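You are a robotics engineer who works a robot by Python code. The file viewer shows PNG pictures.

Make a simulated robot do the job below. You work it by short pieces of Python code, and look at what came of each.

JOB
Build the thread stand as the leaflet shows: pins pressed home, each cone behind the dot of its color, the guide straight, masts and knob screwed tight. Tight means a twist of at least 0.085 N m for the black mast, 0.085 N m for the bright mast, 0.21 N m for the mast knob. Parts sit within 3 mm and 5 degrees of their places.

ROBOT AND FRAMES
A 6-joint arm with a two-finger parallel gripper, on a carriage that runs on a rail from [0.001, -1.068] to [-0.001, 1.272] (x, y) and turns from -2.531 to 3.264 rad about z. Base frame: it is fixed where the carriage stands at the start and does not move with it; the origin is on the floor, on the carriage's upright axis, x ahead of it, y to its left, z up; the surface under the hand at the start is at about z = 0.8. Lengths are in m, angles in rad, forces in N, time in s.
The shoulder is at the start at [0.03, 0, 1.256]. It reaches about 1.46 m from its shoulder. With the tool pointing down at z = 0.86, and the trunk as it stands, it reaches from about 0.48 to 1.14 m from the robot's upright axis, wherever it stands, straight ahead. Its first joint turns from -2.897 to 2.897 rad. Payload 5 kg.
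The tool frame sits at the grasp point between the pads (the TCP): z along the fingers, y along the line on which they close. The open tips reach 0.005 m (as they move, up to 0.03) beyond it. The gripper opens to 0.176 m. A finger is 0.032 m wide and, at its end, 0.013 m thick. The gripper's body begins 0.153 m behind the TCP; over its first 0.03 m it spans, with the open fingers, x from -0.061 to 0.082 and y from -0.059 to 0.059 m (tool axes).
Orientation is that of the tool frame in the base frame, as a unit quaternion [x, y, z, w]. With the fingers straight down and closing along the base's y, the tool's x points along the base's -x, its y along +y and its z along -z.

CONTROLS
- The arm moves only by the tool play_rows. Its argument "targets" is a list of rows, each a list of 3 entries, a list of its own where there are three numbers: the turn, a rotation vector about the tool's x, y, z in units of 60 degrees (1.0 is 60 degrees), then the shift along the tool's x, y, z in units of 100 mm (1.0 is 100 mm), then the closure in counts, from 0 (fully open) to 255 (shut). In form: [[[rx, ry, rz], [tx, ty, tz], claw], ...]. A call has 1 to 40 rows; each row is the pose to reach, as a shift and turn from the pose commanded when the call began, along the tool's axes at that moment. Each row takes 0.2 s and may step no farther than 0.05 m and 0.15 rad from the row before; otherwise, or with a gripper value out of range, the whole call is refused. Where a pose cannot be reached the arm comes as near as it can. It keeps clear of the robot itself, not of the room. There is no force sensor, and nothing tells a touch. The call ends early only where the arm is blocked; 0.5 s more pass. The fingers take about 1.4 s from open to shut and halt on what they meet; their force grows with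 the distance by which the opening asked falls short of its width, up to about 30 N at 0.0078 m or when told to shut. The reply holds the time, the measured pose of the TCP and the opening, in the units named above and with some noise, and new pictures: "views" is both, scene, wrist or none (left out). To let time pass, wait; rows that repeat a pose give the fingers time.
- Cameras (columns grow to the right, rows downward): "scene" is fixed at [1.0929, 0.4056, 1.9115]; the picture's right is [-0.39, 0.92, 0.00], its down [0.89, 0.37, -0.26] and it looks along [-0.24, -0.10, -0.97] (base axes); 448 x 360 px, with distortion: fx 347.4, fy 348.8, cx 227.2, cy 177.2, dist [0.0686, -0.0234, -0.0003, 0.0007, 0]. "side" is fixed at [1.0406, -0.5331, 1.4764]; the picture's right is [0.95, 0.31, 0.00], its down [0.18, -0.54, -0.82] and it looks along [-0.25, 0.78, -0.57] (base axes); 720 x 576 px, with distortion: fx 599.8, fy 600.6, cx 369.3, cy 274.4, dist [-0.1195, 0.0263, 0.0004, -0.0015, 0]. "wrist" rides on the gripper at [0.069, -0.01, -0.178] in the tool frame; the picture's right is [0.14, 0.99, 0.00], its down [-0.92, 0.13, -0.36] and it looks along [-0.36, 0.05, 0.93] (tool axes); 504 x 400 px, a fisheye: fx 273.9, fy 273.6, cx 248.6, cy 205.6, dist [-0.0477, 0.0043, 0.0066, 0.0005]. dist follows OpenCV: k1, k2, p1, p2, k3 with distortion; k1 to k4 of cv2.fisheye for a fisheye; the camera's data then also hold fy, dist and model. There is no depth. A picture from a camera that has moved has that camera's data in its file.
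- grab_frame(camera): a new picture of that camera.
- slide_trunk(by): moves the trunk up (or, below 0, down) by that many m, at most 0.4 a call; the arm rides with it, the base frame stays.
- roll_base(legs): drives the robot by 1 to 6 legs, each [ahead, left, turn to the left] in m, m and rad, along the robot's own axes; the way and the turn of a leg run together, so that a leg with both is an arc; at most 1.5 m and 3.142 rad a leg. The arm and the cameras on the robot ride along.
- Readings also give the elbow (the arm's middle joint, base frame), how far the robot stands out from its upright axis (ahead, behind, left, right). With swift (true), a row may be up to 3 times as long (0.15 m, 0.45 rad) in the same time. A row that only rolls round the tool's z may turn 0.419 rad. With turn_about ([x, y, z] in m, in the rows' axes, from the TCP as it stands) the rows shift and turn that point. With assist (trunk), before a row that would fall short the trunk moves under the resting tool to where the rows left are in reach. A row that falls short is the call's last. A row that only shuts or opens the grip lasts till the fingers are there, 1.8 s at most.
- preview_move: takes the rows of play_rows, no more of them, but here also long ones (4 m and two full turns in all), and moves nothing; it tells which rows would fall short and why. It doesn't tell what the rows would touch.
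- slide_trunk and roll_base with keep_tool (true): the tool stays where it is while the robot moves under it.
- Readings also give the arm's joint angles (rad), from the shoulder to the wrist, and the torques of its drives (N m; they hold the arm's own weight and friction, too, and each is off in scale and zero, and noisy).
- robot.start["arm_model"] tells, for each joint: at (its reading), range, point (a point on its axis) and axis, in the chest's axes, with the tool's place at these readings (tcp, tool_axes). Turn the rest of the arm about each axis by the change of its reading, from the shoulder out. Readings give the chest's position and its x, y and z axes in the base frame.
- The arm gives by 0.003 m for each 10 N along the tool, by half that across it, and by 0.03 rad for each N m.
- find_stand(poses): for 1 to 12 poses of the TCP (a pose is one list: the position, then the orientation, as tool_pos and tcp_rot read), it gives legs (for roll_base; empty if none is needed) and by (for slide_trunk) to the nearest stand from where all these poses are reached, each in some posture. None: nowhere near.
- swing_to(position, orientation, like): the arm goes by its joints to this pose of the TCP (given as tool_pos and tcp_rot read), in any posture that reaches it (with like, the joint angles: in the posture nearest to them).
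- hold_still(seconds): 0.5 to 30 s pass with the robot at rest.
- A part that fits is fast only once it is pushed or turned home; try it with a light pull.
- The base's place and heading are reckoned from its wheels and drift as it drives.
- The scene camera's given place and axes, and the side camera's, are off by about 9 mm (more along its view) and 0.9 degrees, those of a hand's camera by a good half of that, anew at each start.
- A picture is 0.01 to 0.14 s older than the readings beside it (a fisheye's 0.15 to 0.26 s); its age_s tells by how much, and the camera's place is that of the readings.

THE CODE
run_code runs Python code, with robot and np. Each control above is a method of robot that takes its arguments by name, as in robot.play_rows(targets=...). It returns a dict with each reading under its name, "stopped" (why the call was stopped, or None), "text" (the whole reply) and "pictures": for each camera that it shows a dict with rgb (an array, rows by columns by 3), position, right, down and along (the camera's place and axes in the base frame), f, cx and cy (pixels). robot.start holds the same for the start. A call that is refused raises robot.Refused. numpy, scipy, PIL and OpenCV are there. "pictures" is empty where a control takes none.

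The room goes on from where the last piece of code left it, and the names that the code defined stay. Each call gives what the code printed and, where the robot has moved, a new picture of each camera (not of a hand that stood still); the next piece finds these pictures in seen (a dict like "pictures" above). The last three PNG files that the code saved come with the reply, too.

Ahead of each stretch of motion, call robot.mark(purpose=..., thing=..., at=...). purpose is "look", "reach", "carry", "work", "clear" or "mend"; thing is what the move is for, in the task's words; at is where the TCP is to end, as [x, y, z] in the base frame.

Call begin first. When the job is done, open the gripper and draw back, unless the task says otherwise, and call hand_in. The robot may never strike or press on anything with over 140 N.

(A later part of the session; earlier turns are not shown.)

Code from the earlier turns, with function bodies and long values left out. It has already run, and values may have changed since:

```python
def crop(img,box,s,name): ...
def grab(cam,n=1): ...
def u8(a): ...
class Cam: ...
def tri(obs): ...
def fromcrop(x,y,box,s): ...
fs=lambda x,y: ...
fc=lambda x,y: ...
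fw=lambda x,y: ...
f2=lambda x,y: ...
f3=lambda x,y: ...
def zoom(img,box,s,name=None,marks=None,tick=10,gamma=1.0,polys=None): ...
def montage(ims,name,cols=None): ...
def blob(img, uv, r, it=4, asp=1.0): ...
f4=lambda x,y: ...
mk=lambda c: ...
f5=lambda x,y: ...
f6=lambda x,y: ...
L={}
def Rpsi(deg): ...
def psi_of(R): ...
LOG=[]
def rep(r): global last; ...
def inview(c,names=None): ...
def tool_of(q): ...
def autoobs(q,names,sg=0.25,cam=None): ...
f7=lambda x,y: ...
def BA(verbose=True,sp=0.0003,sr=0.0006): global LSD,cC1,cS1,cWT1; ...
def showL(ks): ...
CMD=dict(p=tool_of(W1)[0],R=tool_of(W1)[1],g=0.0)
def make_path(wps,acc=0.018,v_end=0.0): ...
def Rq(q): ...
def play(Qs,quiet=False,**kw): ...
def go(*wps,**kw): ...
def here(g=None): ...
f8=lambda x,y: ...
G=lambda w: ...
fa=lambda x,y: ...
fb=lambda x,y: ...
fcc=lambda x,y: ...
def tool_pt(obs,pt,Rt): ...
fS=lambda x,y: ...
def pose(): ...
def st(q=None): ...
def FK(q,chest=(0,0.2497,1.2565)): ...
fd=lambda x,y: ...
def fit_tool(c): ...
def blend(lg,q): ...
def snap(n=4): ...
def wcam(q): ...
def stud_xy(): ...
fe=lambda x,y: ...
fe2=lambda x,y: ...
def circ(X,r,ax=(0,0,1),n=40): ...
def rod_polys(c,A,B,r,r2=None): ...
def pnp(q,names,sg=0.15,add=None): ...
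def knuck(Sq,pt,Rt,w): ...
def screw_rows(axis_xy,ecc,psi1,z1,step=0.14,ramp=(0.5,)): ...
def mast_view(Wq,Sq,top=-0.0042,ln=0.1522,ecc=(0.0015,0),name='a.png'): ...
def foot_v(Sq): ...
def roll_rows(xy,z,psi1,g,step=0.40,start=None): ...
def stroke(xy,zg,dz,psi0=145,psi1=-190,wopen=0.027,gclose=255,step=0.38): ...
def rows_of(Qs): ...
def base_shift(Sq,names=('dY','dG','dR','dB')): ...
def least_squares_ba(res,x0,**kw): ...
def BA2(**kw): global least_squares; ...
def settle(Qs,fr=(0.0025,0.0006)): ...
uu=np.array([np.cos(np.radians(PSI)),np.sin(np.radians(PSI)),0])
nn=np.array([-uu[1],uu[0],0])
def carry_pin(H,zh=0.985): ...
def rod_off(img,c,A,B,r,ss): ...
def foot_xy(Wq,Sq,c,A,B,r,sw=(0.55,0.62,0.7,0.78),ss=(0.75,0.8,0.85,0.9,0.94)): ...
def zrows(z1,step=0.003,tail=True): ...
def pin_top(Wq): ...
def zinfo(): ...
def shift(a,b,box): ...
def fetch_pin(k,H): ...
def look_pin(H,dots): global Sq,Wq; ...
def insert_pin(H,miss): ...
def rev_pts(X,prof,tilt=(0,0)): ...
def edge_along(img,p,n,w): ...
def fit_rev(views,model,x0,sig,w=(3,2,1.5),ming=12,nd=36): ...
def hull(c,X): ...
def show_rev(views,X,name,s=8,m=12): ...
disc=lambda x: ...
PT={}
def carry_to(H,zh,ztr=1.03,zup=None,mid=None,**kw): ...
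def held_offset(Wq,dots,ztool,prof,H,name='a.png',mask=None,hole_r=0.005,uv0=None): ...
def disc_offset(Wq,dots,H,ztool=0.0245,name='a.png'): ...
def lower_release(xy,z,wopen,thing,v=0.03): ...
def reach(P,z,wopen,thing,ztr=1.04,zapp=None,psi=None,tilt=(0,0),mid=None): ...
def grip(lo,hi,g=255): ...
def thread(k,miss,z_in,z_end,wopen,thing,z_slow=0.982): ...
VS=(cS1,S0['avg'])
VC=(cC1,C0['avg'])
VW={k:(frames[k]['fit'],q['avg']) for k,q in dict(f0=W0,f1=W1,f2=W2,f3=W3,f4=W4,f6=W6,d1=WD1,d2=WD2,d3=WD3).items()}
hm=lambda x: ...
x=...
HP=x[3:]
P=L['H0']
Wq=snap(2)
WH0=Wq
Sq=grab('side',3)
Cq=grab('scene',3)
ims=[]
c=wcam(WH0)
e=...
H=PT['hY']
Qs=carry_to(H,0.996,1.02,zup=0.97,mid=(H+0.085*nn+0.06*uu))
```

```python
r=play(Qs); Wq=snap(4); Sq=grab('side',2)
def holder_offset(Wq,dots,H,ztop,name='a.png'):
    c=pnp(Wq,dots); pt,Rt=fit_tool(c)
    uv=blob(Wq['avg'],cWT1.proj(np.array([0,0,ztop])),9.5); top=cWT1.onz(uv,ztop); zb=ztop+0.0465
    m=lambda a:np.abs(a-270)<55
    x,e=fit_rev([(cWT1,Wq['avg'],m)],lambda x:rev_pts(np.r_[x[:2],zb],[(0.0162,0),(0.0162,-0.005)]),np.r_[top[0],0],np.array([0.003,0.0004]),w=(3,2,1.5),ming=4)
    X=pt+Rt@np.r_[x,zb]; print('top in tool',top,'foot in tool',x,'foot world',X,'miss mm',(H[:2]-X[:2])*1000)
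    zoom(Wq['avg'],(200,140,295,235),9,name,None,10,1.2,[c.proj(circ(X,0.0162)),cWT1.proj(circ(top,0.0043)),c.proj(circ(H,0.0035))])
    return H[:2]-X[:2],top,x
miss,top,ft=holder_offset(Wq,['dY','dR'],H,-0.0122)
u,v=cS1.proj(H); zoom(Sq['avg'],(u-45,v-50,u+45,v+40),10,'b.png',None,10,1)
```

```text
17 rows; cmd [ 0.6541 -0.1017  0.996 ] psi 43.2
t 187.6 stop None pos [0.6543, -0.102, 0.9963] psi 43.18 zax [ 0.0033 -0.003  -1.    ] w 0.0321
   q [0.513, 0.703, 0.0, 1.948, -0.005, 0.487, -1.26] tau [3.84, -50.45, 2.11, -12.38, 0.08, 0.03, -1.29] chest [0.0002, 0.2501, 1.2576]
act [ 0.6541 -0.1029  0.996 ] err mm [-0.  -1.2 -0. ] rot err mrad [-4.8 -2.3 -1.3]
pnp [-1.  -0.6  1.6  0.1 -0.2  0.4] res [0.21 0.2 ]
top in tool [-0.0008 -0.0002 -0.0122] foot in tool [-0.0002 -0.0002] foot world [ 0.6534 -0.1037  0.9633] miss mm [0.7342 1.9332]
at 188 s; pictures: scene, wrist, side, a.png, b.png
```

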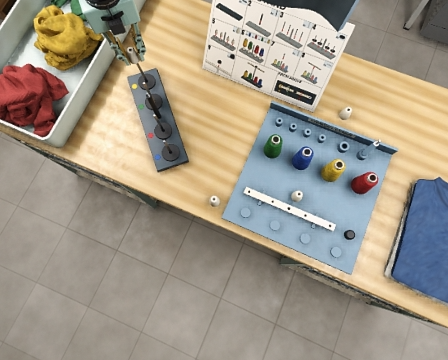

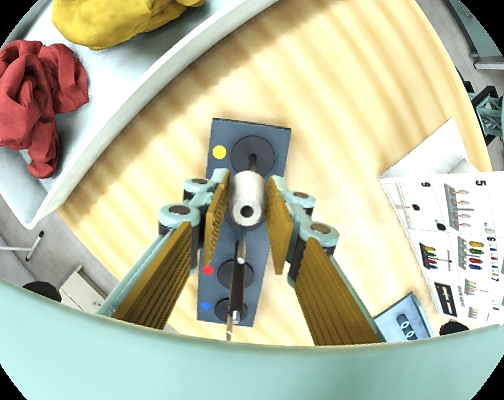

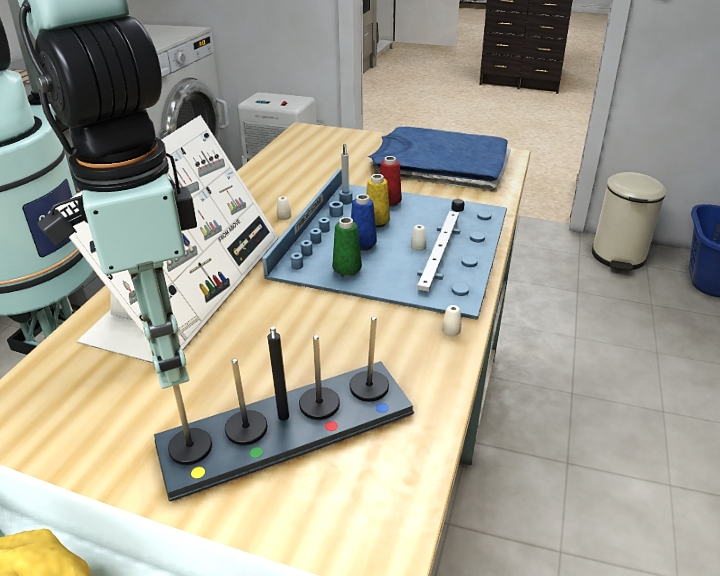

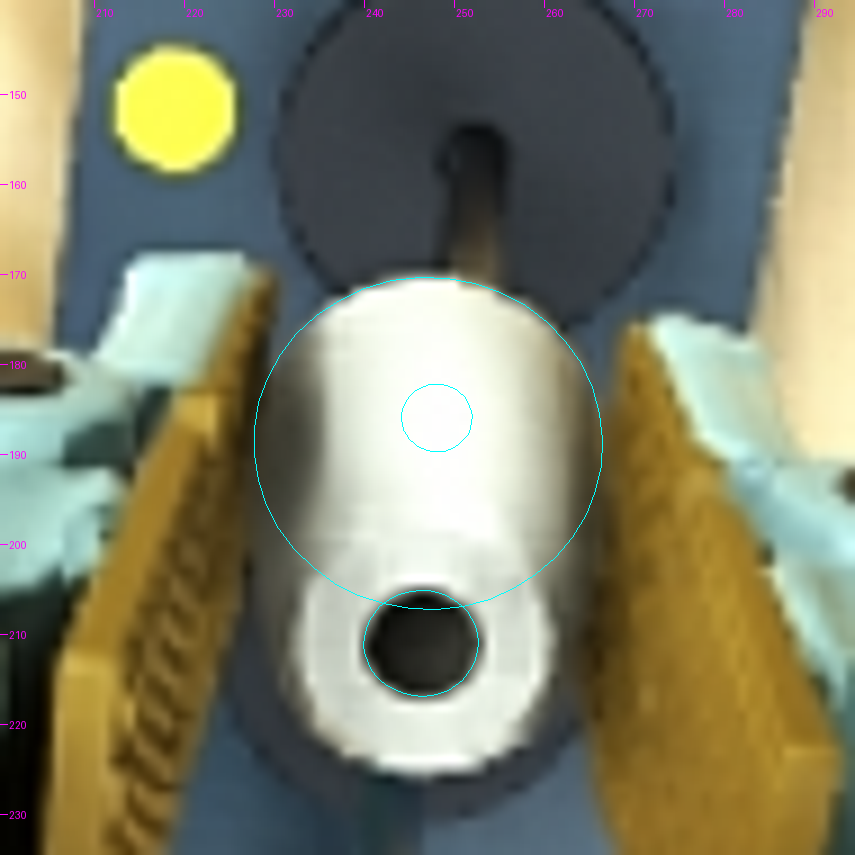

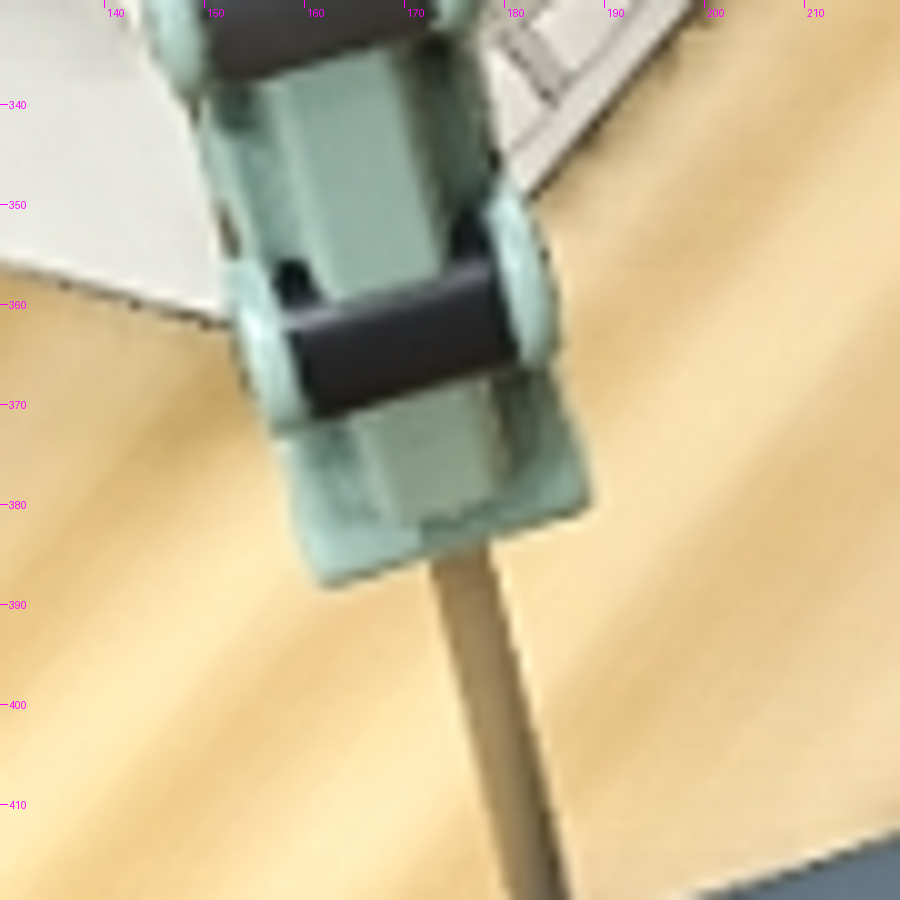

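```python
def pin_fit(k,Wq,c,Sq,sw,ss,name='a.png'):
    """pin as a line through its hole (pivot 7 mm deep); top from the shaft's offsets in two views"""
    A=L[k]-[0,0,0.007]; B=PT[k].copy(); B[2]=0.948
    for it in range(2):
        ow,nw=rod_off(Wq['avg'],c,A,B,0.0035,sw); os_,ns=rod_off(Sq['avg'],cS1,A,B,0.0035,ss)
        f=lambda o,s:np.median(o[:,0]/np.array(s))
        d=np.linalg.solve(np.array([nw[:2],ns[:2]]),[f(ow,sw),f(os_,ss)]); B[:2]+=d
    print('wrist',(ow*1000).round(1).tolist(),'side',(os_*1000).round(1).tolist()); print('top',B,'lean mm',((B-L[k])[:2]*1000).round(1))
    u,v=cS1.proj(B)
    montage([zoom(Wq['avg'],(225,140,275,200),13,None,None,10,0.6,rod_polys(c,A,B,0.0035)),zoom(Sq['avg'],(u-15,v-5,u+30,v+80),9,None,None,0,0.8,rod_polys(cS1,A,B,0.0035))],name)
    return B
c=pnp(Wq,['dY','dR'])
B=pin_fit('hY',Wq,c,Sq,(0.42,0.46,0.5,0.54),(0.55,0.62,0.7,0.76))
```

```text
pnp [-1.  -0.6  1.6  0.1 -0.2  0.4] res [0.21 0.2 ]
wrist [[0.9, 5.9], [0.2, 7.4], [-0.1, 7.8], [-1.3, 5.9]] side [[0.0, 7.8], [-0.0, 8.0], [-0.0, 7.8], [0.1, 7.7]]
top [ 0.6533 -0.1017  0.948 ] lean mm [ 4.8 -0.7]
at 188 s; pictures: a.png
```

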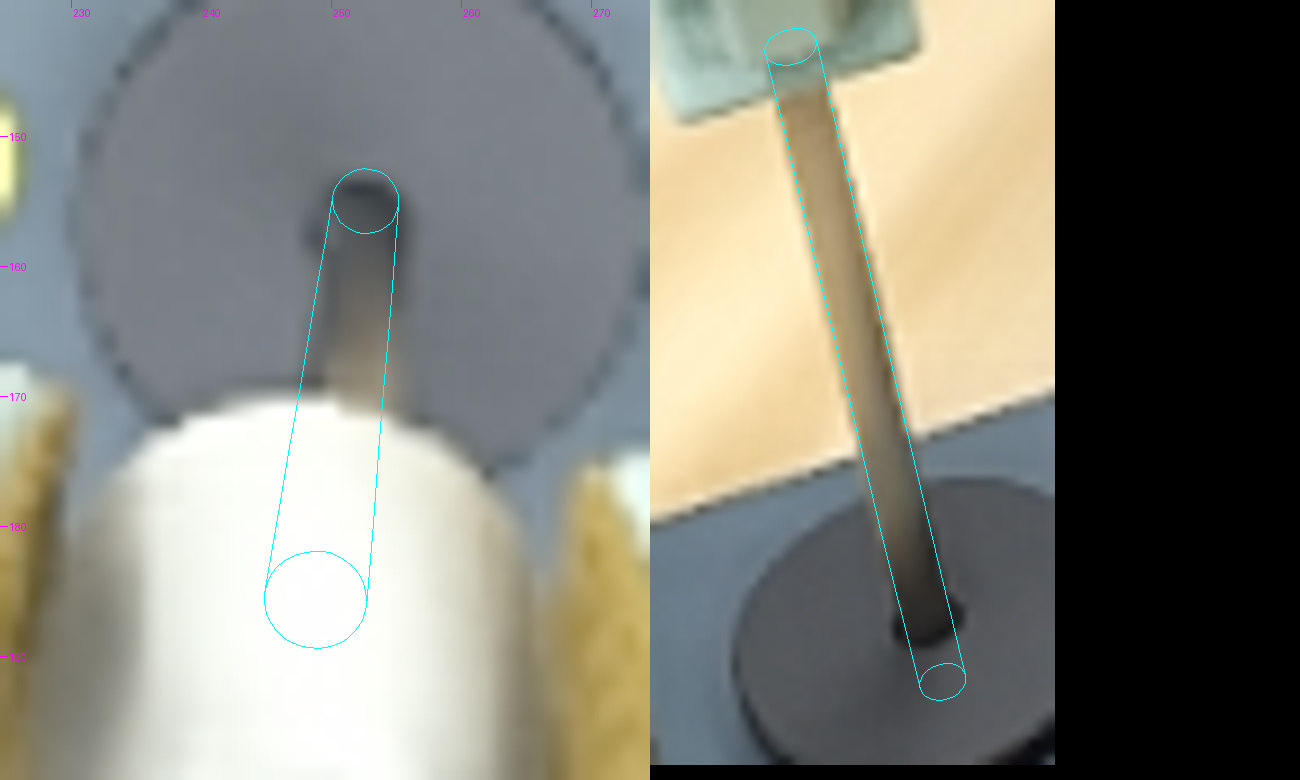

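```python
SN=[]
_snap=snap
def snap(n=3):
    q=_snap(n); q.pop('ims'); SN.append(q); return q
PT['hY']=np.array([0.6531,-0.1013,0.948]); miss=np.array([-0.0003,0.0024])
def thread_holder(k,miss,zlook=0.876,bias=(-0.0005,0.0003)):
    xy=CMD['p'][:2]+0.85*miss; xb=xy+(L[k]-PT[k])[:2]+bias
    robot.mark(purpose='carry',thing='holder',at=[xb[0],xb[1],0.859])
    play(make_path([dict(p=[*xy,0.987],v=0.008,r=0.002),dict(p=[*xy,0.966],v=0.007)])); zinfo()
    if FK(LOG[-1]['joint angles'])[0][2]-0.966>0.0035: raise RuntimeError('not entered')
    play(settle(make_path([dict(p=[*xb,0.925],v=0.02,r=0.01),dict(p=[*xb,zlook],v=0.025)]))); zinfo()
thread_holder('hY',miss)
def look_low(k,dots,ztop,top):
    global Wq,Sq
    Wq=snap(3); Sq=grab('side',2); c=pnp(Wq,dots); pt,Rt=fit_tool(c)
    X=pt+Rt@np.r_[top[:2],ztop+0.023]; print('holder mid',X,'off axis mm',((X-L[k])[:2]*1000).round(1))
    A=L[k];B=L[k]+[0,0,0.131]; zoom(Wq['avg'],(200,150,295,300),7,'a.png',None,10,1.0,rod_polys(c,A,B,0.0035))
    return c,(L[k]-X)[:2]
c,corr=look_low('hY',['dY'],-0.0122,[-0.0005,-0.0002])
```

```text
5 rows; cmd [ 0.6539 -0.0997  0.966 ] psi 43.2
t 189.1 stop None pos [0.6546, -0.0998, 0.9665] psi 43.18 zax [ 0.0007 -0.0019 -1.    ] w 0.0321
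   q [0.511, 0.742, 0.0, 1.955, -0.005, 0.442, -1.258] tau [3.7, -50.2, 2.51, -11.47, 0.21, 0.03, -1.35] chest [-0.0002, 0.2503, 1.2576]
   FK [ 0.6541 -0.101   0.9665] z err FK 0.5 read 0.5
7 rows; cmd [ 0.6488 -0.099   0.876 ] psi 43.2
t 190.8 stop None pos [0.6498, -0.1009, 0.877] psi 43.18 zax [ 0.0015 -0.0037 -1.    ] w 0.0321
   q [0.515, 0.866, 0.0, 1.963, -0.007, 0.309, -1.26] tau [4.31, -53.3, 2.25, -9.49, 0.22, -0.13, -1.27] chest [0.0001, 0.2501, 1.2576]
   FK [ 0.6498 -0.1019  0.8762] z err FK 0.2 read 1.0
act [ 0.6497 -0.1016  0.8765] err mm [ 0.8 -2.6  0.5] rot err mrad [-3.5 -2.2 -1. ]
pnp [-1.4  0.1 -0.2  0.1  0.2 -0.1] res [0.02]
holder mid [ 0.6488 -0.1013  0.8655] off axis mm [ 0.2 -0.4]
at 191 s; pictures: scene, wrist, side, a.png
```

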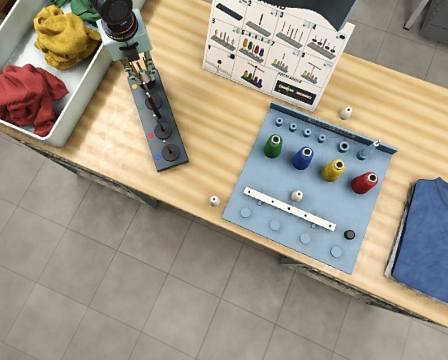

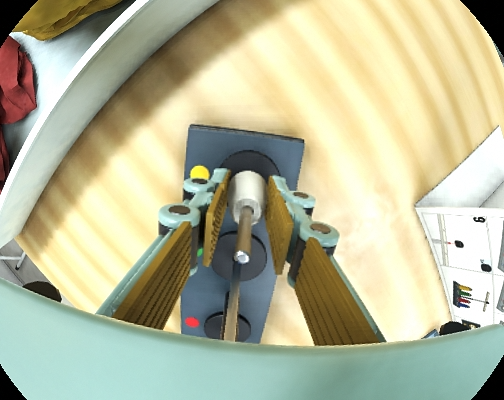

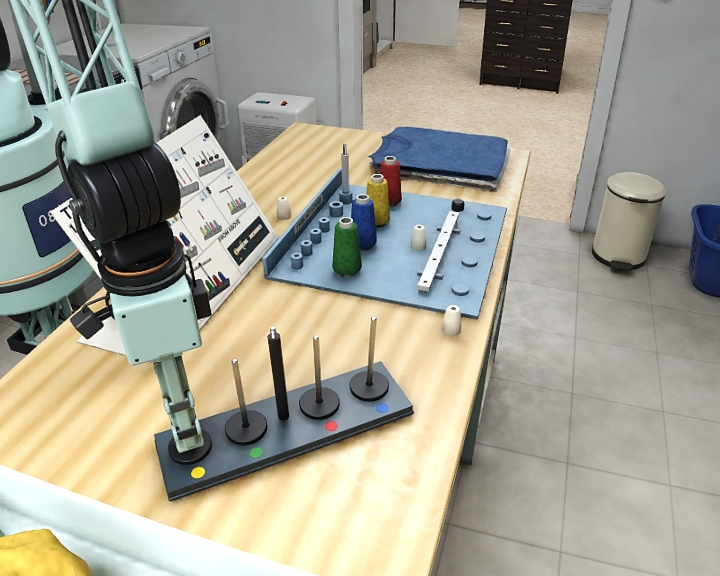

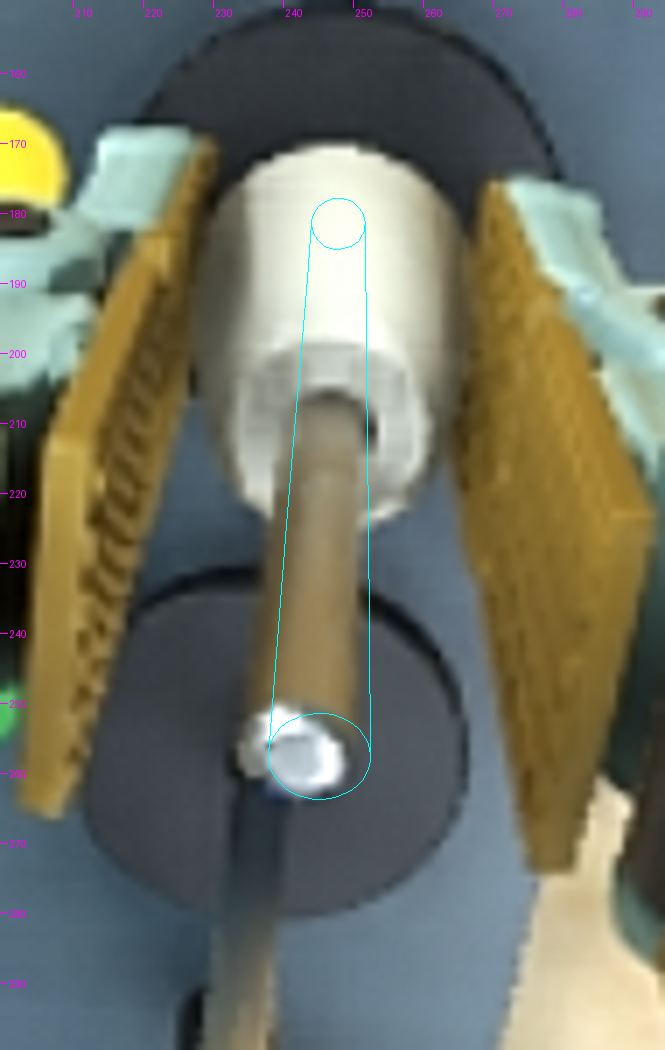

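```python
def set_holder(corr,z=0.859):
    xy=CMD['p'][:2]+corr
    play(make_path([dict(p=[*xy,z],v=0.007)])); zinfo()
    robot.mark(purpose='clear',thing='holder',at=[xy[0],xy[1],0.947])
    play([here(G(0.044))],quiet=True)
set_holder(np.array([-0.0006,0.0006]))
def to_pin_top(k):
    global Wq,Sq
    x,y=CMD['p'][:2]; robot.mark(purpose='mend',thing='pin',at=[L[k][0],L[k][1],0.947])
    play(settle(make_path([dict(p=[x,y,0.905],r=0.01),dict(p=[L[k][0],L[k][1]+0.0008,0.947],g=G(0.024))])))
    Wq=snap(3); Sq=grab('side',2)
to_pin_top('hY')
c=pnp(Wq,['dY']); A=L['hY'];B=A+[0,0,0.131]; u,v=cS1.proj(B)
montage([zoom(Wq['avg'],(215,135,280,225),11,None,None,10,1.0,rod_polys(c,A,B,0.0035)),zoom(Sq['avg'],(u-20,v-5,u+45,v+95),10,None,None,0,1,rod_polys(cS1,A,B,0.0035)+[hull(cS1,hm(np.r_[A[:2],0.8245+0.0465,HP]))])],'a.png')
```

```text
3 rows; cmd [ 0.6482 -0.0984  0.859 ] psi 43.2
t 191.6 stop None pos [0.649, -0.1007, 0.8614] psi 43.07 zax [-0.0011 -0.0026 -1.    ] w 0.0321
   q [0.515, 0.888, 0.0, 1.962, -0.007, 0.29, -1.258] tau [4.02, -52.53, 2.51, -9.49, 0.08, -0.08, -1.24] chest [-0.0, 0.2501, 1.2576]
   FK [ 0.6486 -0.1011  0.8608] z err FK 1.8 read 2.4
6 rows; cmd [ 0.6486 -0.1001  0.947 ] psi 43.2
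t 194.4 stop None pos [0.6501, -0.1009, 0.9474] psi 43.18 zax [ 0.0033 -0.003  -1.    ] w 0.0239
   q [0.515, 0.764, 0.0, 1.967, -0.003, 0.407, -1.265] tau [4.09, -50.72, 2.65, -11.56, 0.2, 0.08, -1.37] chest [-0.0, 0.2502, 1.2576]
act [ 0.6498 -0.1012  0.9478] err mm [ 1.2 -1.   0.8] rot err mrad [-3.2 -3.1 -0.4]
pnp [-0.9 -0.5 -0.2 -0.2  0.3 -0.1] res [0.03]
at 194 s; pictures: scene, wrist, side, a.png
```

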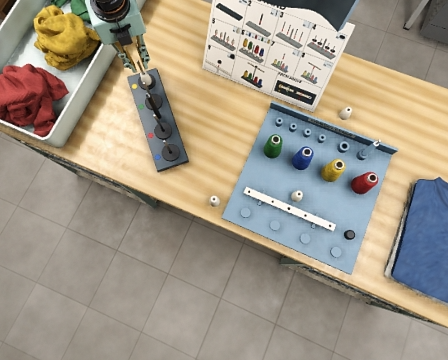

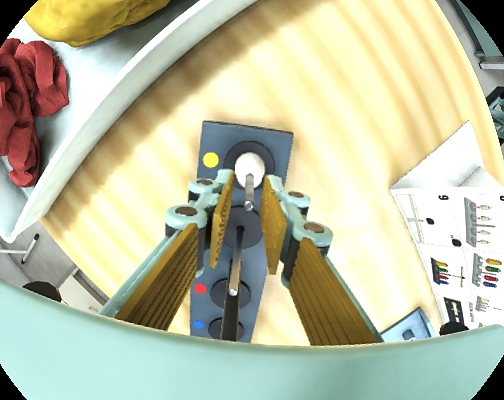

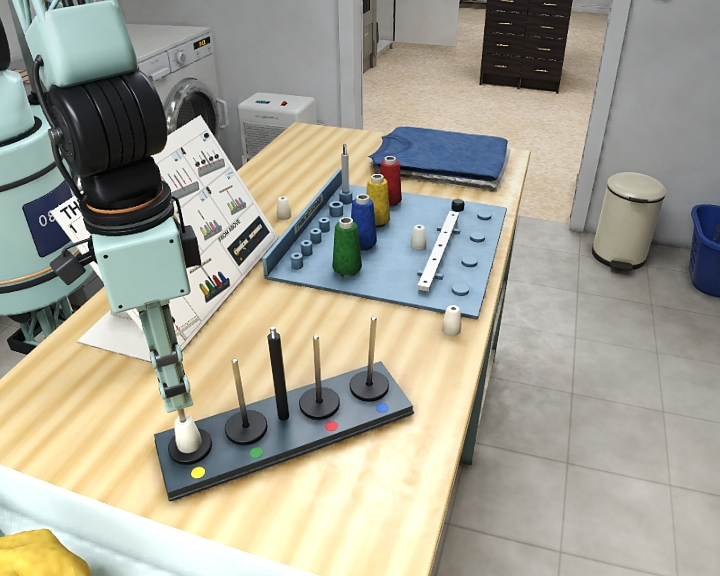

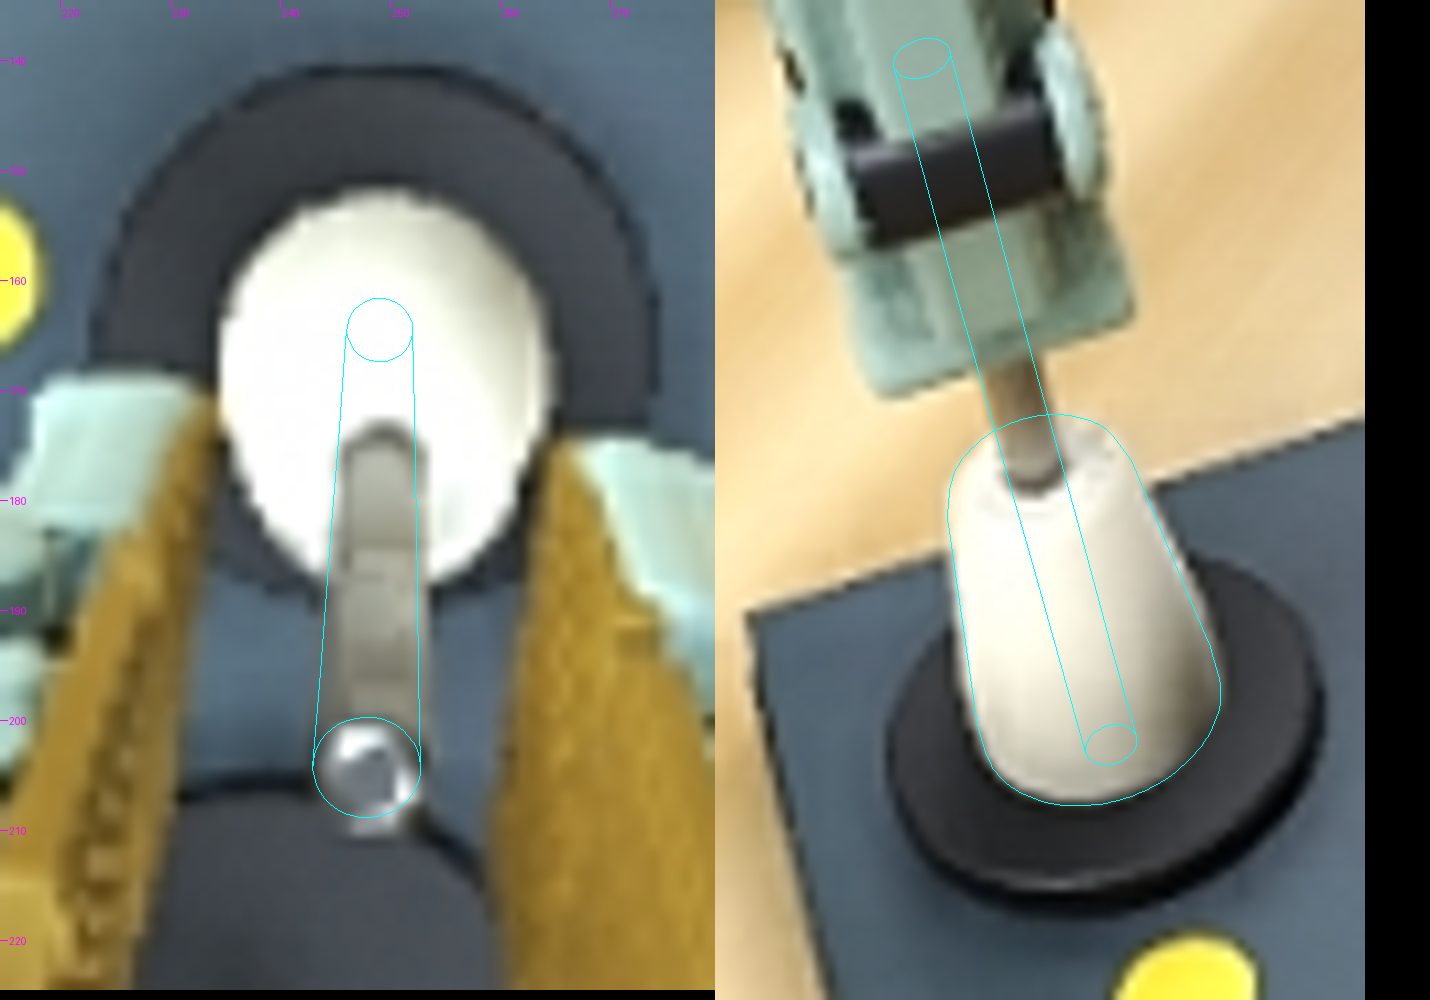

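```python
a=here(); a[:2]+=[-0.0003,0.0007]; a[6]=255
r=play([a]); zinfo()
b=here(); b[2]+=0.004
r=play([b]); zinfo()
```

```text
1 rows; cmd [ 0.6483 -0.0994  0.947 ] psi 43.2
t 195.2 stop None pos [0.65, -0.1007, 0.9474] psi 43.18 zax [ 0.0026 -0.0011 -1.    ] w 0.0077
   q [0.515, 0.764, 0.0, 1.965, -0.003, 0.408, -1.265] tau [4.02, -50.72, 2.35, -11.67, 0.24, -0.07, -1.32] chest [0.0001, 0.2502, 1.2576]
   FK [ 0.6505 -0.1019  0.9485] z err FK 1.5 read 0.4
1 rows; cmd [ 0.6483 -0.0994  0.951 ] psi 43.2
t 195.6 stop None pos [0.6499, -0.1006, 0.9474] psi 43.28 zax [ 0.0026 -0.0011 -1.    ] w 0.0077
   q [0.515, 0.763, 0.0, 1.967, -0.002, 0.408, -1.267] tau [4.19, -55.82, 2.36, -12.46, 0.03, -0.13, -1.28] chest [0.0003, 0.25, 1.2575]
   FK [ 0.6496 -0.1012  0.9487] z err FK -2.3 read -3.6
at 196 s; pictures: scene, wrist, side
```

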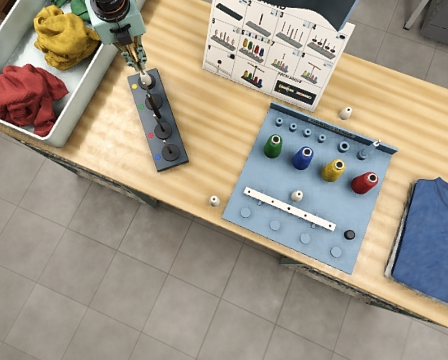

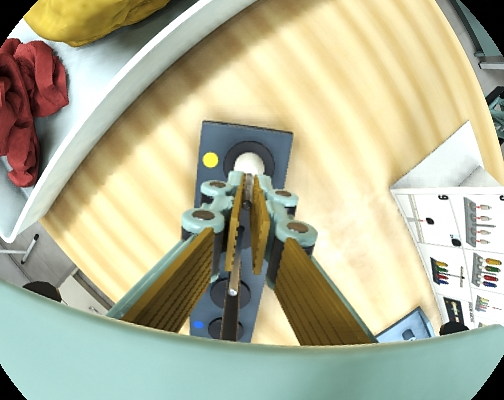

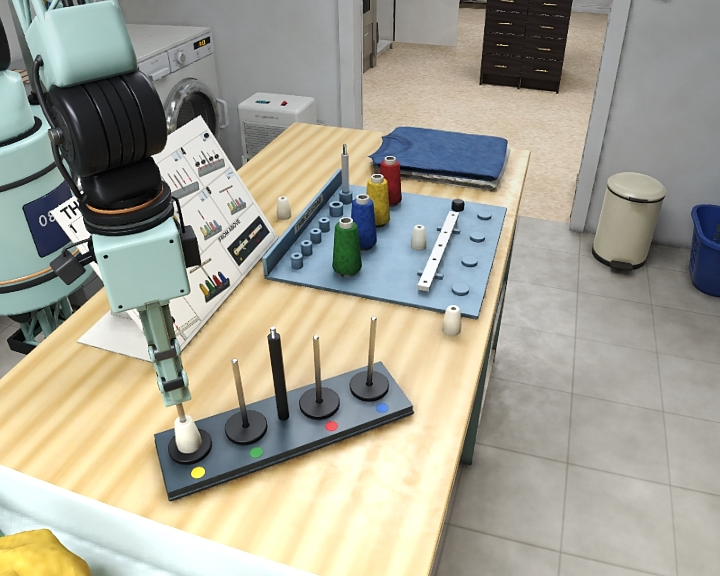

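```python
cY_=c; WY_=Wq
zoom(WY_['avg'],(215,270,255,310),16,'b.png',{'G':c.proj(PT['hG'])},5)
robot.mark(purpose='clear',thing='pin',at=[*CMD['p'][:2],1.03])
a=here(); a[2]=0.9475; b=a.copy(); b[6]=G(0.024); play([a,b],quiet=True)
P=L['H1']; Qs=reach(P[:2]+[0,0.001],0.8312,0.046,'holder',ztr=1.035,zapp=0.93,psi=78,mid=[[0.76,0.10,1.035]]); print(Qs[:,:3].round(3).tolist())
```

```text
[[0.648, -0.099, 0.964], [0.648, -0.099, 0.997], [0.658, -0.083, 1.034], [0.68, -0.043, 1.035], [0.702, -0.003, 1.035], [0.725, 0.037, 1.035], [0.749, 0.075, 1.031], [0.775, 0.112, 1.023], [0.803, 0.145, 1.009], [0.833, 0.175, 0.991], [0.862, 0.206, 0.974], [0.891, 0.236, 0.956], [0.92, 0.266, 0.936], [0.935, 0.281, 0.899], [0.935, 0.282, 0.865], [0.935, 0.282, 0.847], [0.935, 0.282, 0.839], [0.935, 0.282, 0.831]]
at 196 s; pictures: scene, wrist, side, b.png
```

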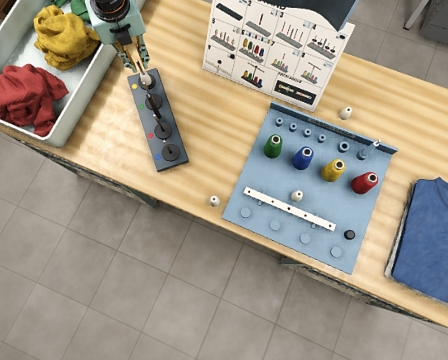

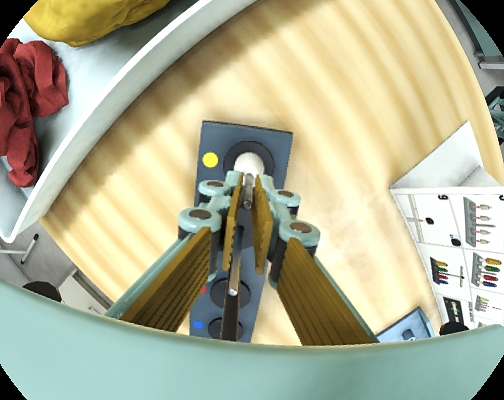

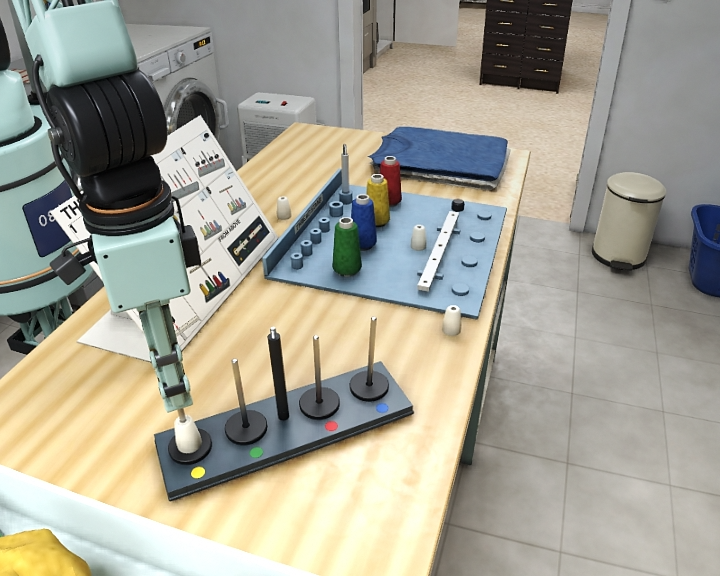

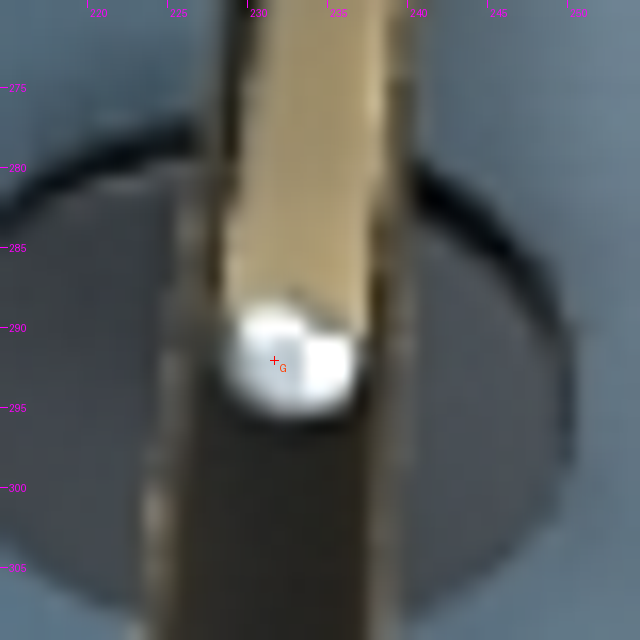

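```python
PT['hG']=PT['hG']+0.0008*nn
r=play(Qs); zinfo(); Wq=snap(2); zt=Wq['T'][0][2]-P[2]
uv=blob(Wq['avg'],cWT1.proj(np.array([0,0,zt])),9.5); print('holder top in tool',cWT1.onz(uv,zt))
grip(0.027,0.035)
H=PT['hG']; robot.mark(purpose='carry',thing='holder',at=[H[0],H[1],0.997])
Qs=carry_to(H+[0,0.001,0],0.997,1.035,zup=0.99,mid=(H+0.08*nn+0.07*uu)); print(Qs[:,:3].round(3).tolist())
r=play(Qs); Wq=snap(4); Sq=grab('side',2)
miss,top,ft=holder_offset(Wq,['dY','dG'],H,zt,'b.png')
c=pnp(Wq,['dY','dG']); B=pin_fit('hG',Wq,c,Sq,(0.42,0.46,0.5,0.54),(0.55,0.62,0.7,0.76))
```

```text
18 rows; cmd [0.935  0.2818 0.8312] psi 78.0
t 200.5 stop None pos [0.9349, 0.2811, 0.8324] psi 77.98 zax [-0.0016 -0.0013 -1.    ] w 0.0461
   q [-0.033, 1.084, 0.0, 1.435, -0.002, 0.625, -1.326] tau [4.12, -64.43, 2.43, -13.78, 0.17, -0.08, -1.35] chest [-0.0, 0.2502, 1.2576]
   FK [0.9347 0.2792 0.8317] z err FK 0.5 read 1.2
act [0.9347 0.2801 0.8321] err mm [-0.2 -1.7  0.9] rot err mrad [-1.5  0.8  0.4]
holder top in tool [-0.0008  0.0009 -0.0116]
1 rows; cmd [0.935  0.2818 0.8312] psi 78.0
t 201.3 stop None pos [0.935, 0.2811, 0.8324] psi 77.98 zax [-0.0016 -0.0013 -1.    ] w 0.0319
   q [-0.033, 1.084, 0.0, 1.435, -0.002, 0.625, -1.326] tau [4.33, -64.16, 2.64, -13.41, 0.13, 0.0, -1.32] chest [0.0001, 0.2502, 1.2576]
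[[0.935, 0.282, 0.843], [0.935, 0.282, 0.866], [0.935, 0.282, 0.907], [0.933, 0.28, 0.953], [0.913, 0.261, 0.989], [0.881, 0.229, 1.001], [0.847, 0.197, 1.007], [0.814, 0.165, 1.014], [0.78, 0.132, 1.02], [0.747, 0.1, 1.027], [0.717, 0.064, 1.033], [0.706, 0.029, 1.035], [0.707, 0.005, 1.035], [0.707, -0.02, 1.035], [0.708, -0.041, 1.032], [0.708, -0.046, 1.01], [0.708, -0.046, 1.0], [0.708, -0.046, 0.998], [0.708, -0.046, 0.997]]
19 rows; cmd [ 0.7084 -0.0463  0.997 ] psi 43.2
t 205.4 stop None pos [0.7104, -0.0464, 0.9971] psi 43.43 zax [-0.0019 -0.0007 -1.    ] w 0.0319
   q [0.412, 0.726, 0.0, 1.883, -0.002, 0.534, -1.168] tau [4.35, -52.16, 2.14, -12.62, 0.23, -0.09, -1.31] chest [0.0003, 0.2501, 1.2576]
act [ 0.71   -0.0474  0.9967] err mm [ 1.6 -1.1 -0.3] rot err mrad [0.1 2.2 2.8]
pnp [-1.1  0.4  0.2  0.2  0.4 -0.2] res [0.06 0.05]
top in tool [-0.0011 -0.0001 -0.0116] foot in tool [-0.0003 -0.0002] foot world [ 0.7092 -0.0469  0.962 ] miss mm [-0.833  -0.3931]
pnp [-1.1  0.4  0.2  0.2  0.4 -0.2] res [0.06 0.05]
wrist [[0.1, 6.7], [0.0, 6.4], [-0.1, 5.9], [-1.6, 3.2]] side [[-0.0, 7.7], [-0.0, 7.9], [-0.0, 8.1], [0.1, 7.9]]
top [ 0.7077 -0.0463  0.948 ] lean mm [ 0.6 -0.3]
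at 205 s; pictures: scene, wrist, side, b.png, a.png
```

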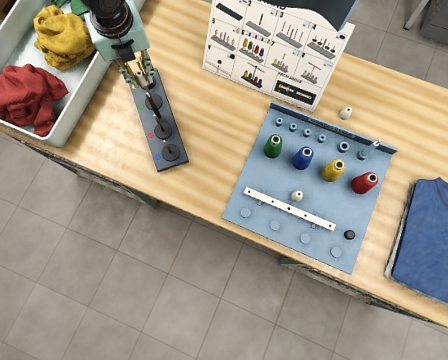

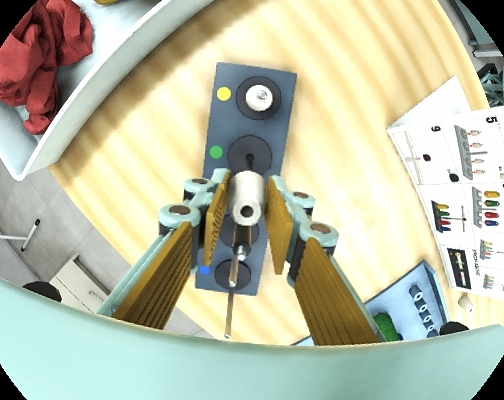

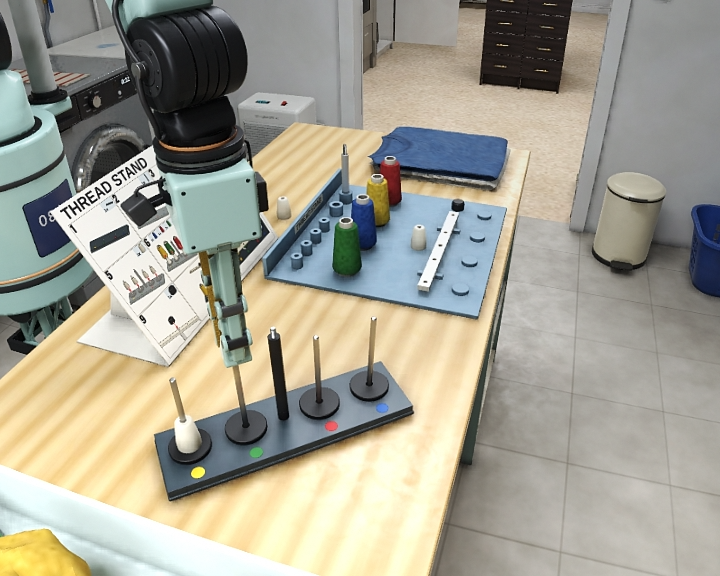

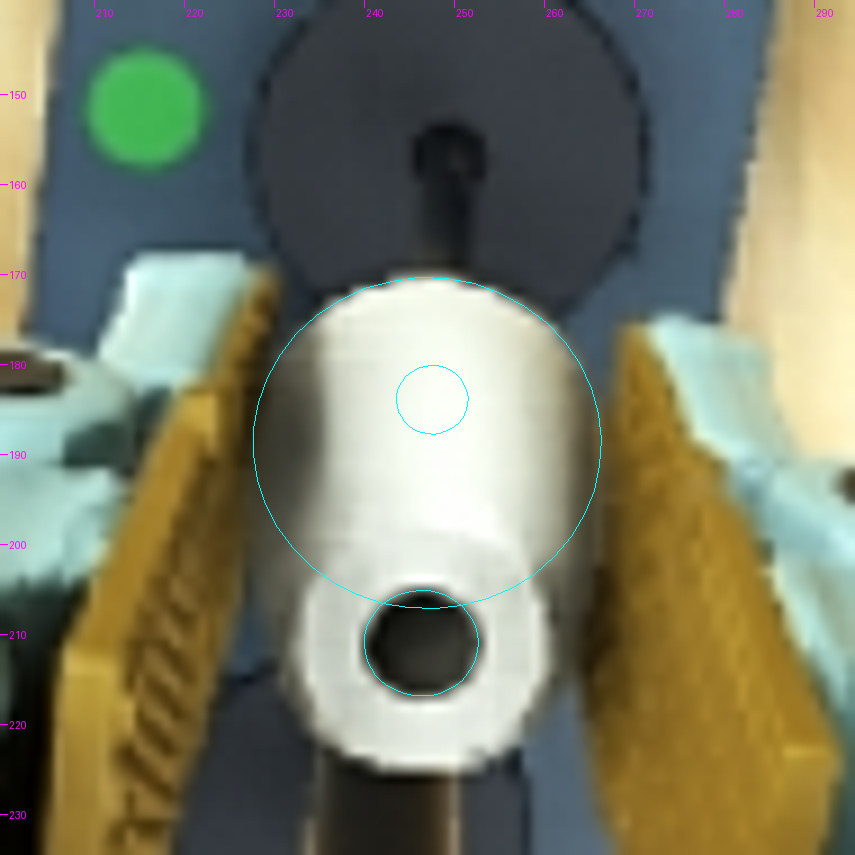

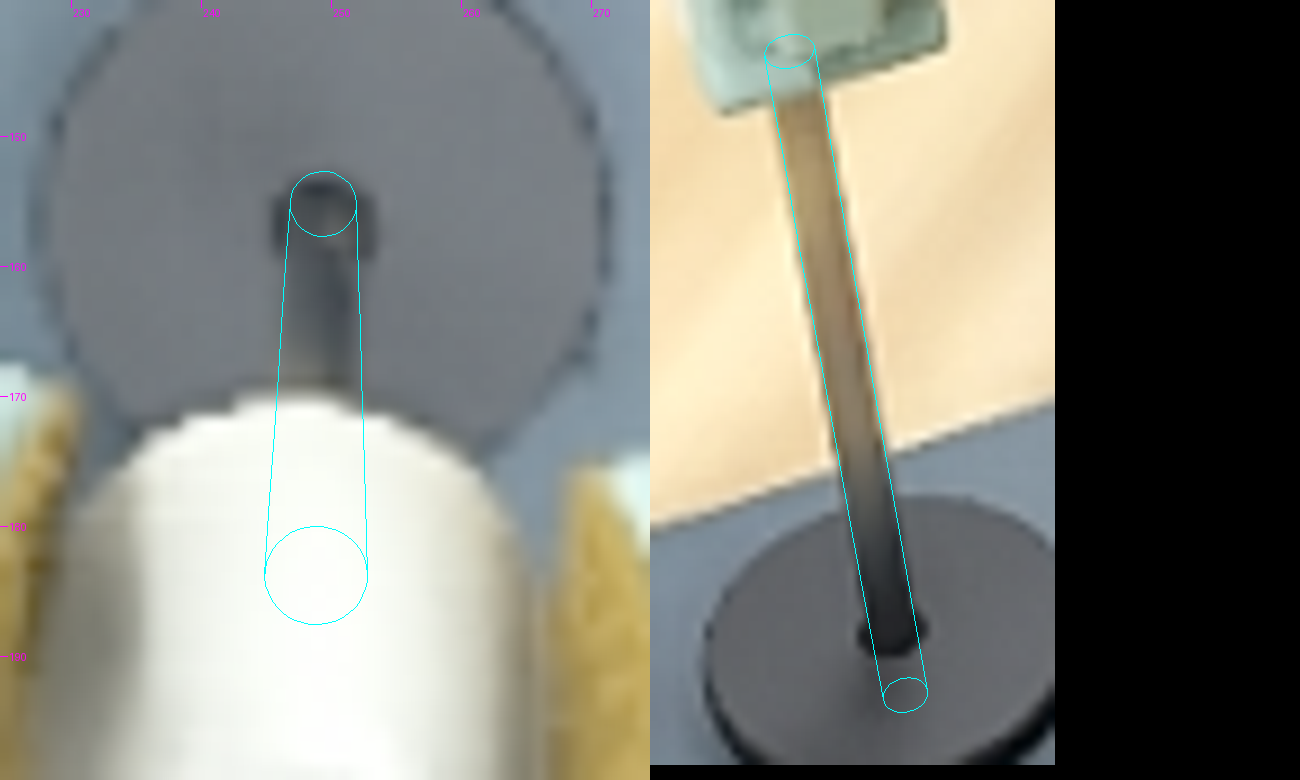

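```python
PT['hG']=np.array([0.7080,-0.0468,0.948])
thread_holder('hG',np.array([-0.0016,-0.0001]))
c,corr=look_low('hG',['dY'],zt,[-0.001,-0.0001])
```

```text
5 rows; cmd [ 0.707  -0.0464  0.966 ] psi 43.2
t 206.8 stop None pos [0.7074, -0.0463, 0.967] psi 43.43 zax [ 0.  0. -1.] w 0.0319
   q [0.414, 0.761, 0.0, 1.895, 0.0, 0.485, -1.169] tau [3.7, -51.35, 2.29, -12.3, 0.15, 0.09, -1.33] chest [-0.0001, 0.2501, 1.2576]
   FK [ 0.7076 -0.048   0.9678] z err FK 1.8 read 1.0
7 rows; cmd [ 0.7056 -0.0453  0.876 ] psi 43.2
t 208.4 stop None pos [0.7054, -0.0458, 0.8765] psi 43.43 zax [-0.0019 -0.0007 -1.    ] w 0.0319
   q [0.412, 0.883, 0.0, 1.897, 0.0, 0.363, -1.168] tau [3.77, -54.3, 2.5, -10.23, 0.15, 0.15, -1.35] chest [-0.0, 0.2501, 1.2576]
   FK [ 0.7067 -0.046   0.877 ] z err FK 1.0 read 0.5
act [ 0.7062 -0.0459  0.8768] err mm [ 0.6 -0.6  0.8] rot err mrad [0.4 1.4 3.2]
pnp [-0.6 -0.5  0.  -0.1  0.1 -0.1] res [0.02]
holder mid [ 0.7065 -0.0458  0.8654] off axis mm [-0.6  0.3]
at 208 s; pictures: scene, wrist, side, a.png
```

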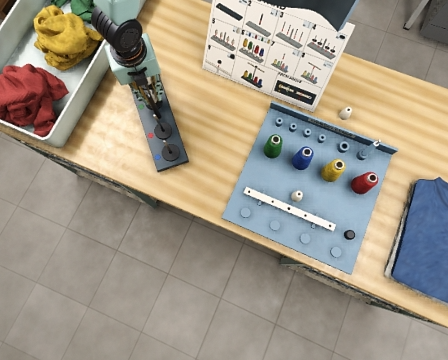

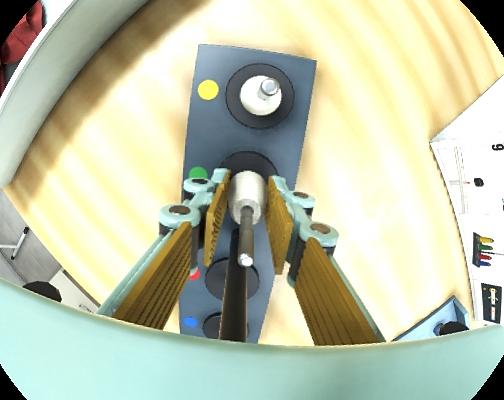

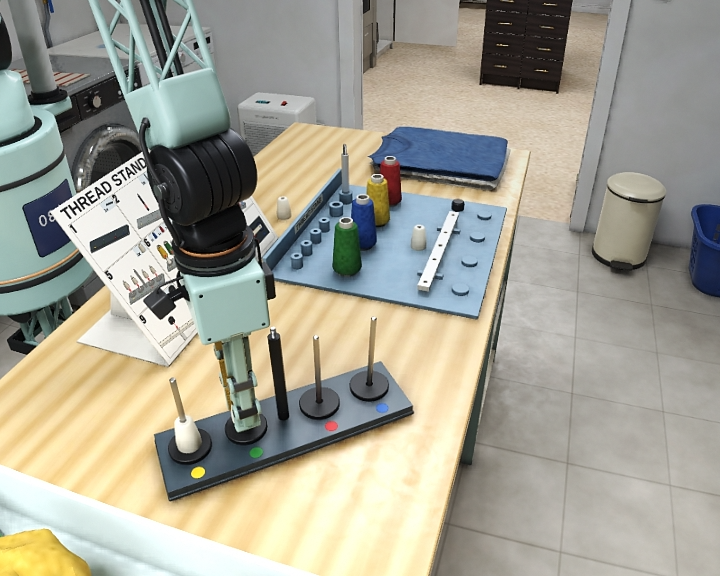

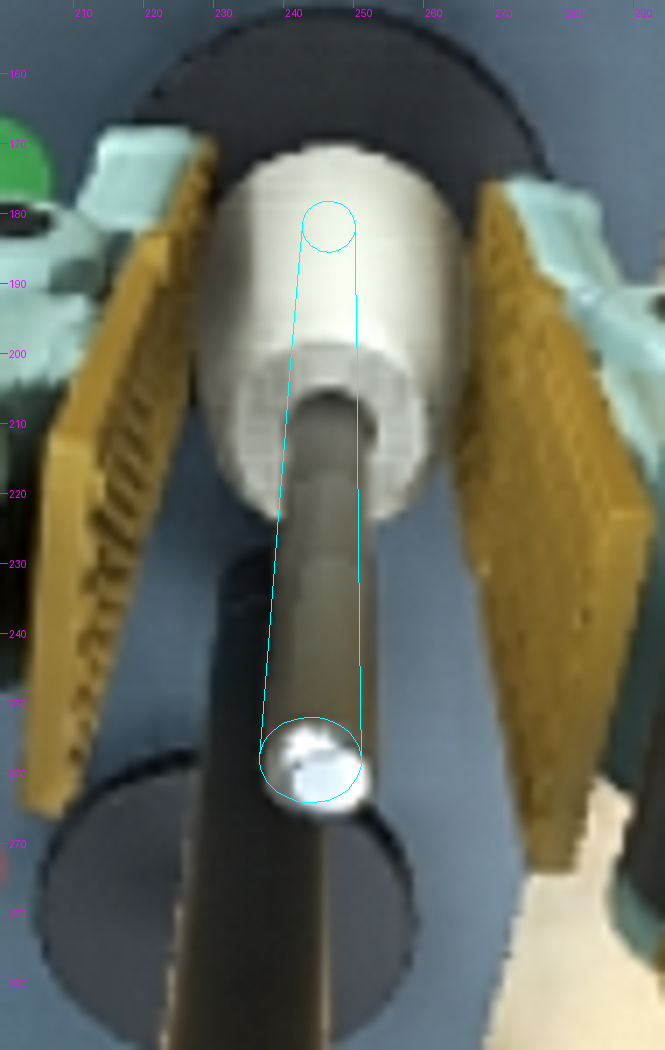

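```python
set_holder(np.array([0.0002,-0.0003]),0.8595)
P=L['H2']; Qs=reach(P[:2]+[0,0.0012],0.8398,0.046,'holder',ztr=1.035,zapp=0.94,psi=12,mid=[[0.755,0.18,1.035]])
r=play(Qs); zinfo(); Wq=snap(2); zt=Wq['T'][0][2]-P[2]
uv=blob(Wq['avg'],cWT1.proj(np.array([0,0,zt])),9.5); tp=cWT1.onz(uv,zt); print('holder top in tool',tp)
assert np.abs(tp[:2]).max()<0.003
grip(0.027,0.035)
H=PT['hR']; robot.mark(purpose='carry',thing='holder',at=[H[0],H[1],0.997])
Qs=carry_to(H+[-0.0006,0.001,0],0.997,1.03,zup=0.98)
r=play(Qs); Wq=snap(4); Sq=grab('side',2)
miss,top,ft=holder_offset(Wq,['dY','dG','dR'],H,zt,'b.png')
c=pnp(Wq,['dY','dG','dR']); B=pin_fit('hR',Wq,c,Sq,(0.38,0.42,0.46,0.5),(0.55,0.62,0.7,0.76))
```

```text
3 rows; cmd [ 0.7058 -0.0456  0.8595] psi 43.2
t 209.3 stop None pos [0.7068, -0.0463, 0.861] psi 43.33 zax [ 0.0019  0.0007 -1.    ] w 0.0319
   q [0.415, 0.904, 0.0, 1.897, 0.009, 0.34, -1.178] tau [5.59, -52.57, 2.66, -9.83, -0.13, 0.43, -1.29] chest [0.0002, 0.2502, 1.2576]
   FK [ 0.7058 -0.0469  0.8615] z err FK 2.0 read 1.5
22 rows; cmd [0.8166 0.5182 0.8398] psi 12.0
t 214.9 stop None pos [0.8172, 0.5184, 0.8398] psi 11.93 zax [-0.0038 -0.0024 -1.    ] w 0.0457
   q [-0.326, 1.005, 0.0, 1.648, -0.003, 0.492, 0.12] tau [4.14, -60.21, 2.35, -12.35, 0.19, 0.07, -1.34] chest [-0.0001, 0.2501, 1.2576]
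   FK [0.8182 0.5157 0.8395] z err FK -0.3 read 0.0
act [0.8177 0.5168 0.8393] err mm [ 1.  -1.4 -0.5] rot err mrad [-3.   3.4 -0.7]
holder top in tool [ 0.0007 -0.0002 -0.0133]
1 rows; cmd [0.8166 0.5182 0.8398] psi 12.0
t 215.7 stop None pos [0.8171, 0.5183, 0.8397] psi 11.93 zax [-0.0018 -0.0022 -1.    ] w 0.032
   q [-0.326, 1.005, 0.0, 1.649, -0.003, 0.49, 0.12] tau [4.16, -60.14, 2.66, -12.15, 0.09, -0.02, -1.34] chest [0.0001, 0.2502, 1.2576]
19 rows; cmd [0.7898 0.0279 0.997 ] psi 43.2
t 219.8 stop None pos [0.7908, 0.0264, 0.9967] psi 43.28 zax [-0.0022 -0.0052 -1.    ] w 0.032
   q [0.284, 0.775, 0.0, 1.754, -0.007, 0.614, -1.033] tau [4.07, -55.71, 2.51, -13.68, 0.13, -0.12, -1.29] chest [0.0004, 0.2501, 1.2576]
act [0.791  0.0263 0.9972] err mm [ 1.1 -1.7  0.2] rot err mrad [-4.2  2.9  1.3]
pnp [-0.8 -0.5  0.7 -0.4  0.4 -1.1] res [0.05 0.04 0.08]
top in tool [-0.0005 -0.0002 -0.0133] foot in tool [ 0.0001 -0.0002] foot world [0.7902 0.0255 0.9646] miss mm [0.2693 1.4516]
pnp [-0.8 -0.5  0.7 -0.4  0.4 -1.1] res [0.05 0.04 0.08]
wrist [[0.0, 6.4], [-0.0, 6.4], [-0.0, 7.0], [0.2, 7.7]] side [[0.2, 7.9], [0.0, 7.7], [-0.2, 8.0], [-0.0, 7.9]]
top [0.7906 0.0271 0.948 ] lean mm [ 3.2 -2.2]
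at 220 s; pictures: scene, wrist, side, b.png, a.png
```

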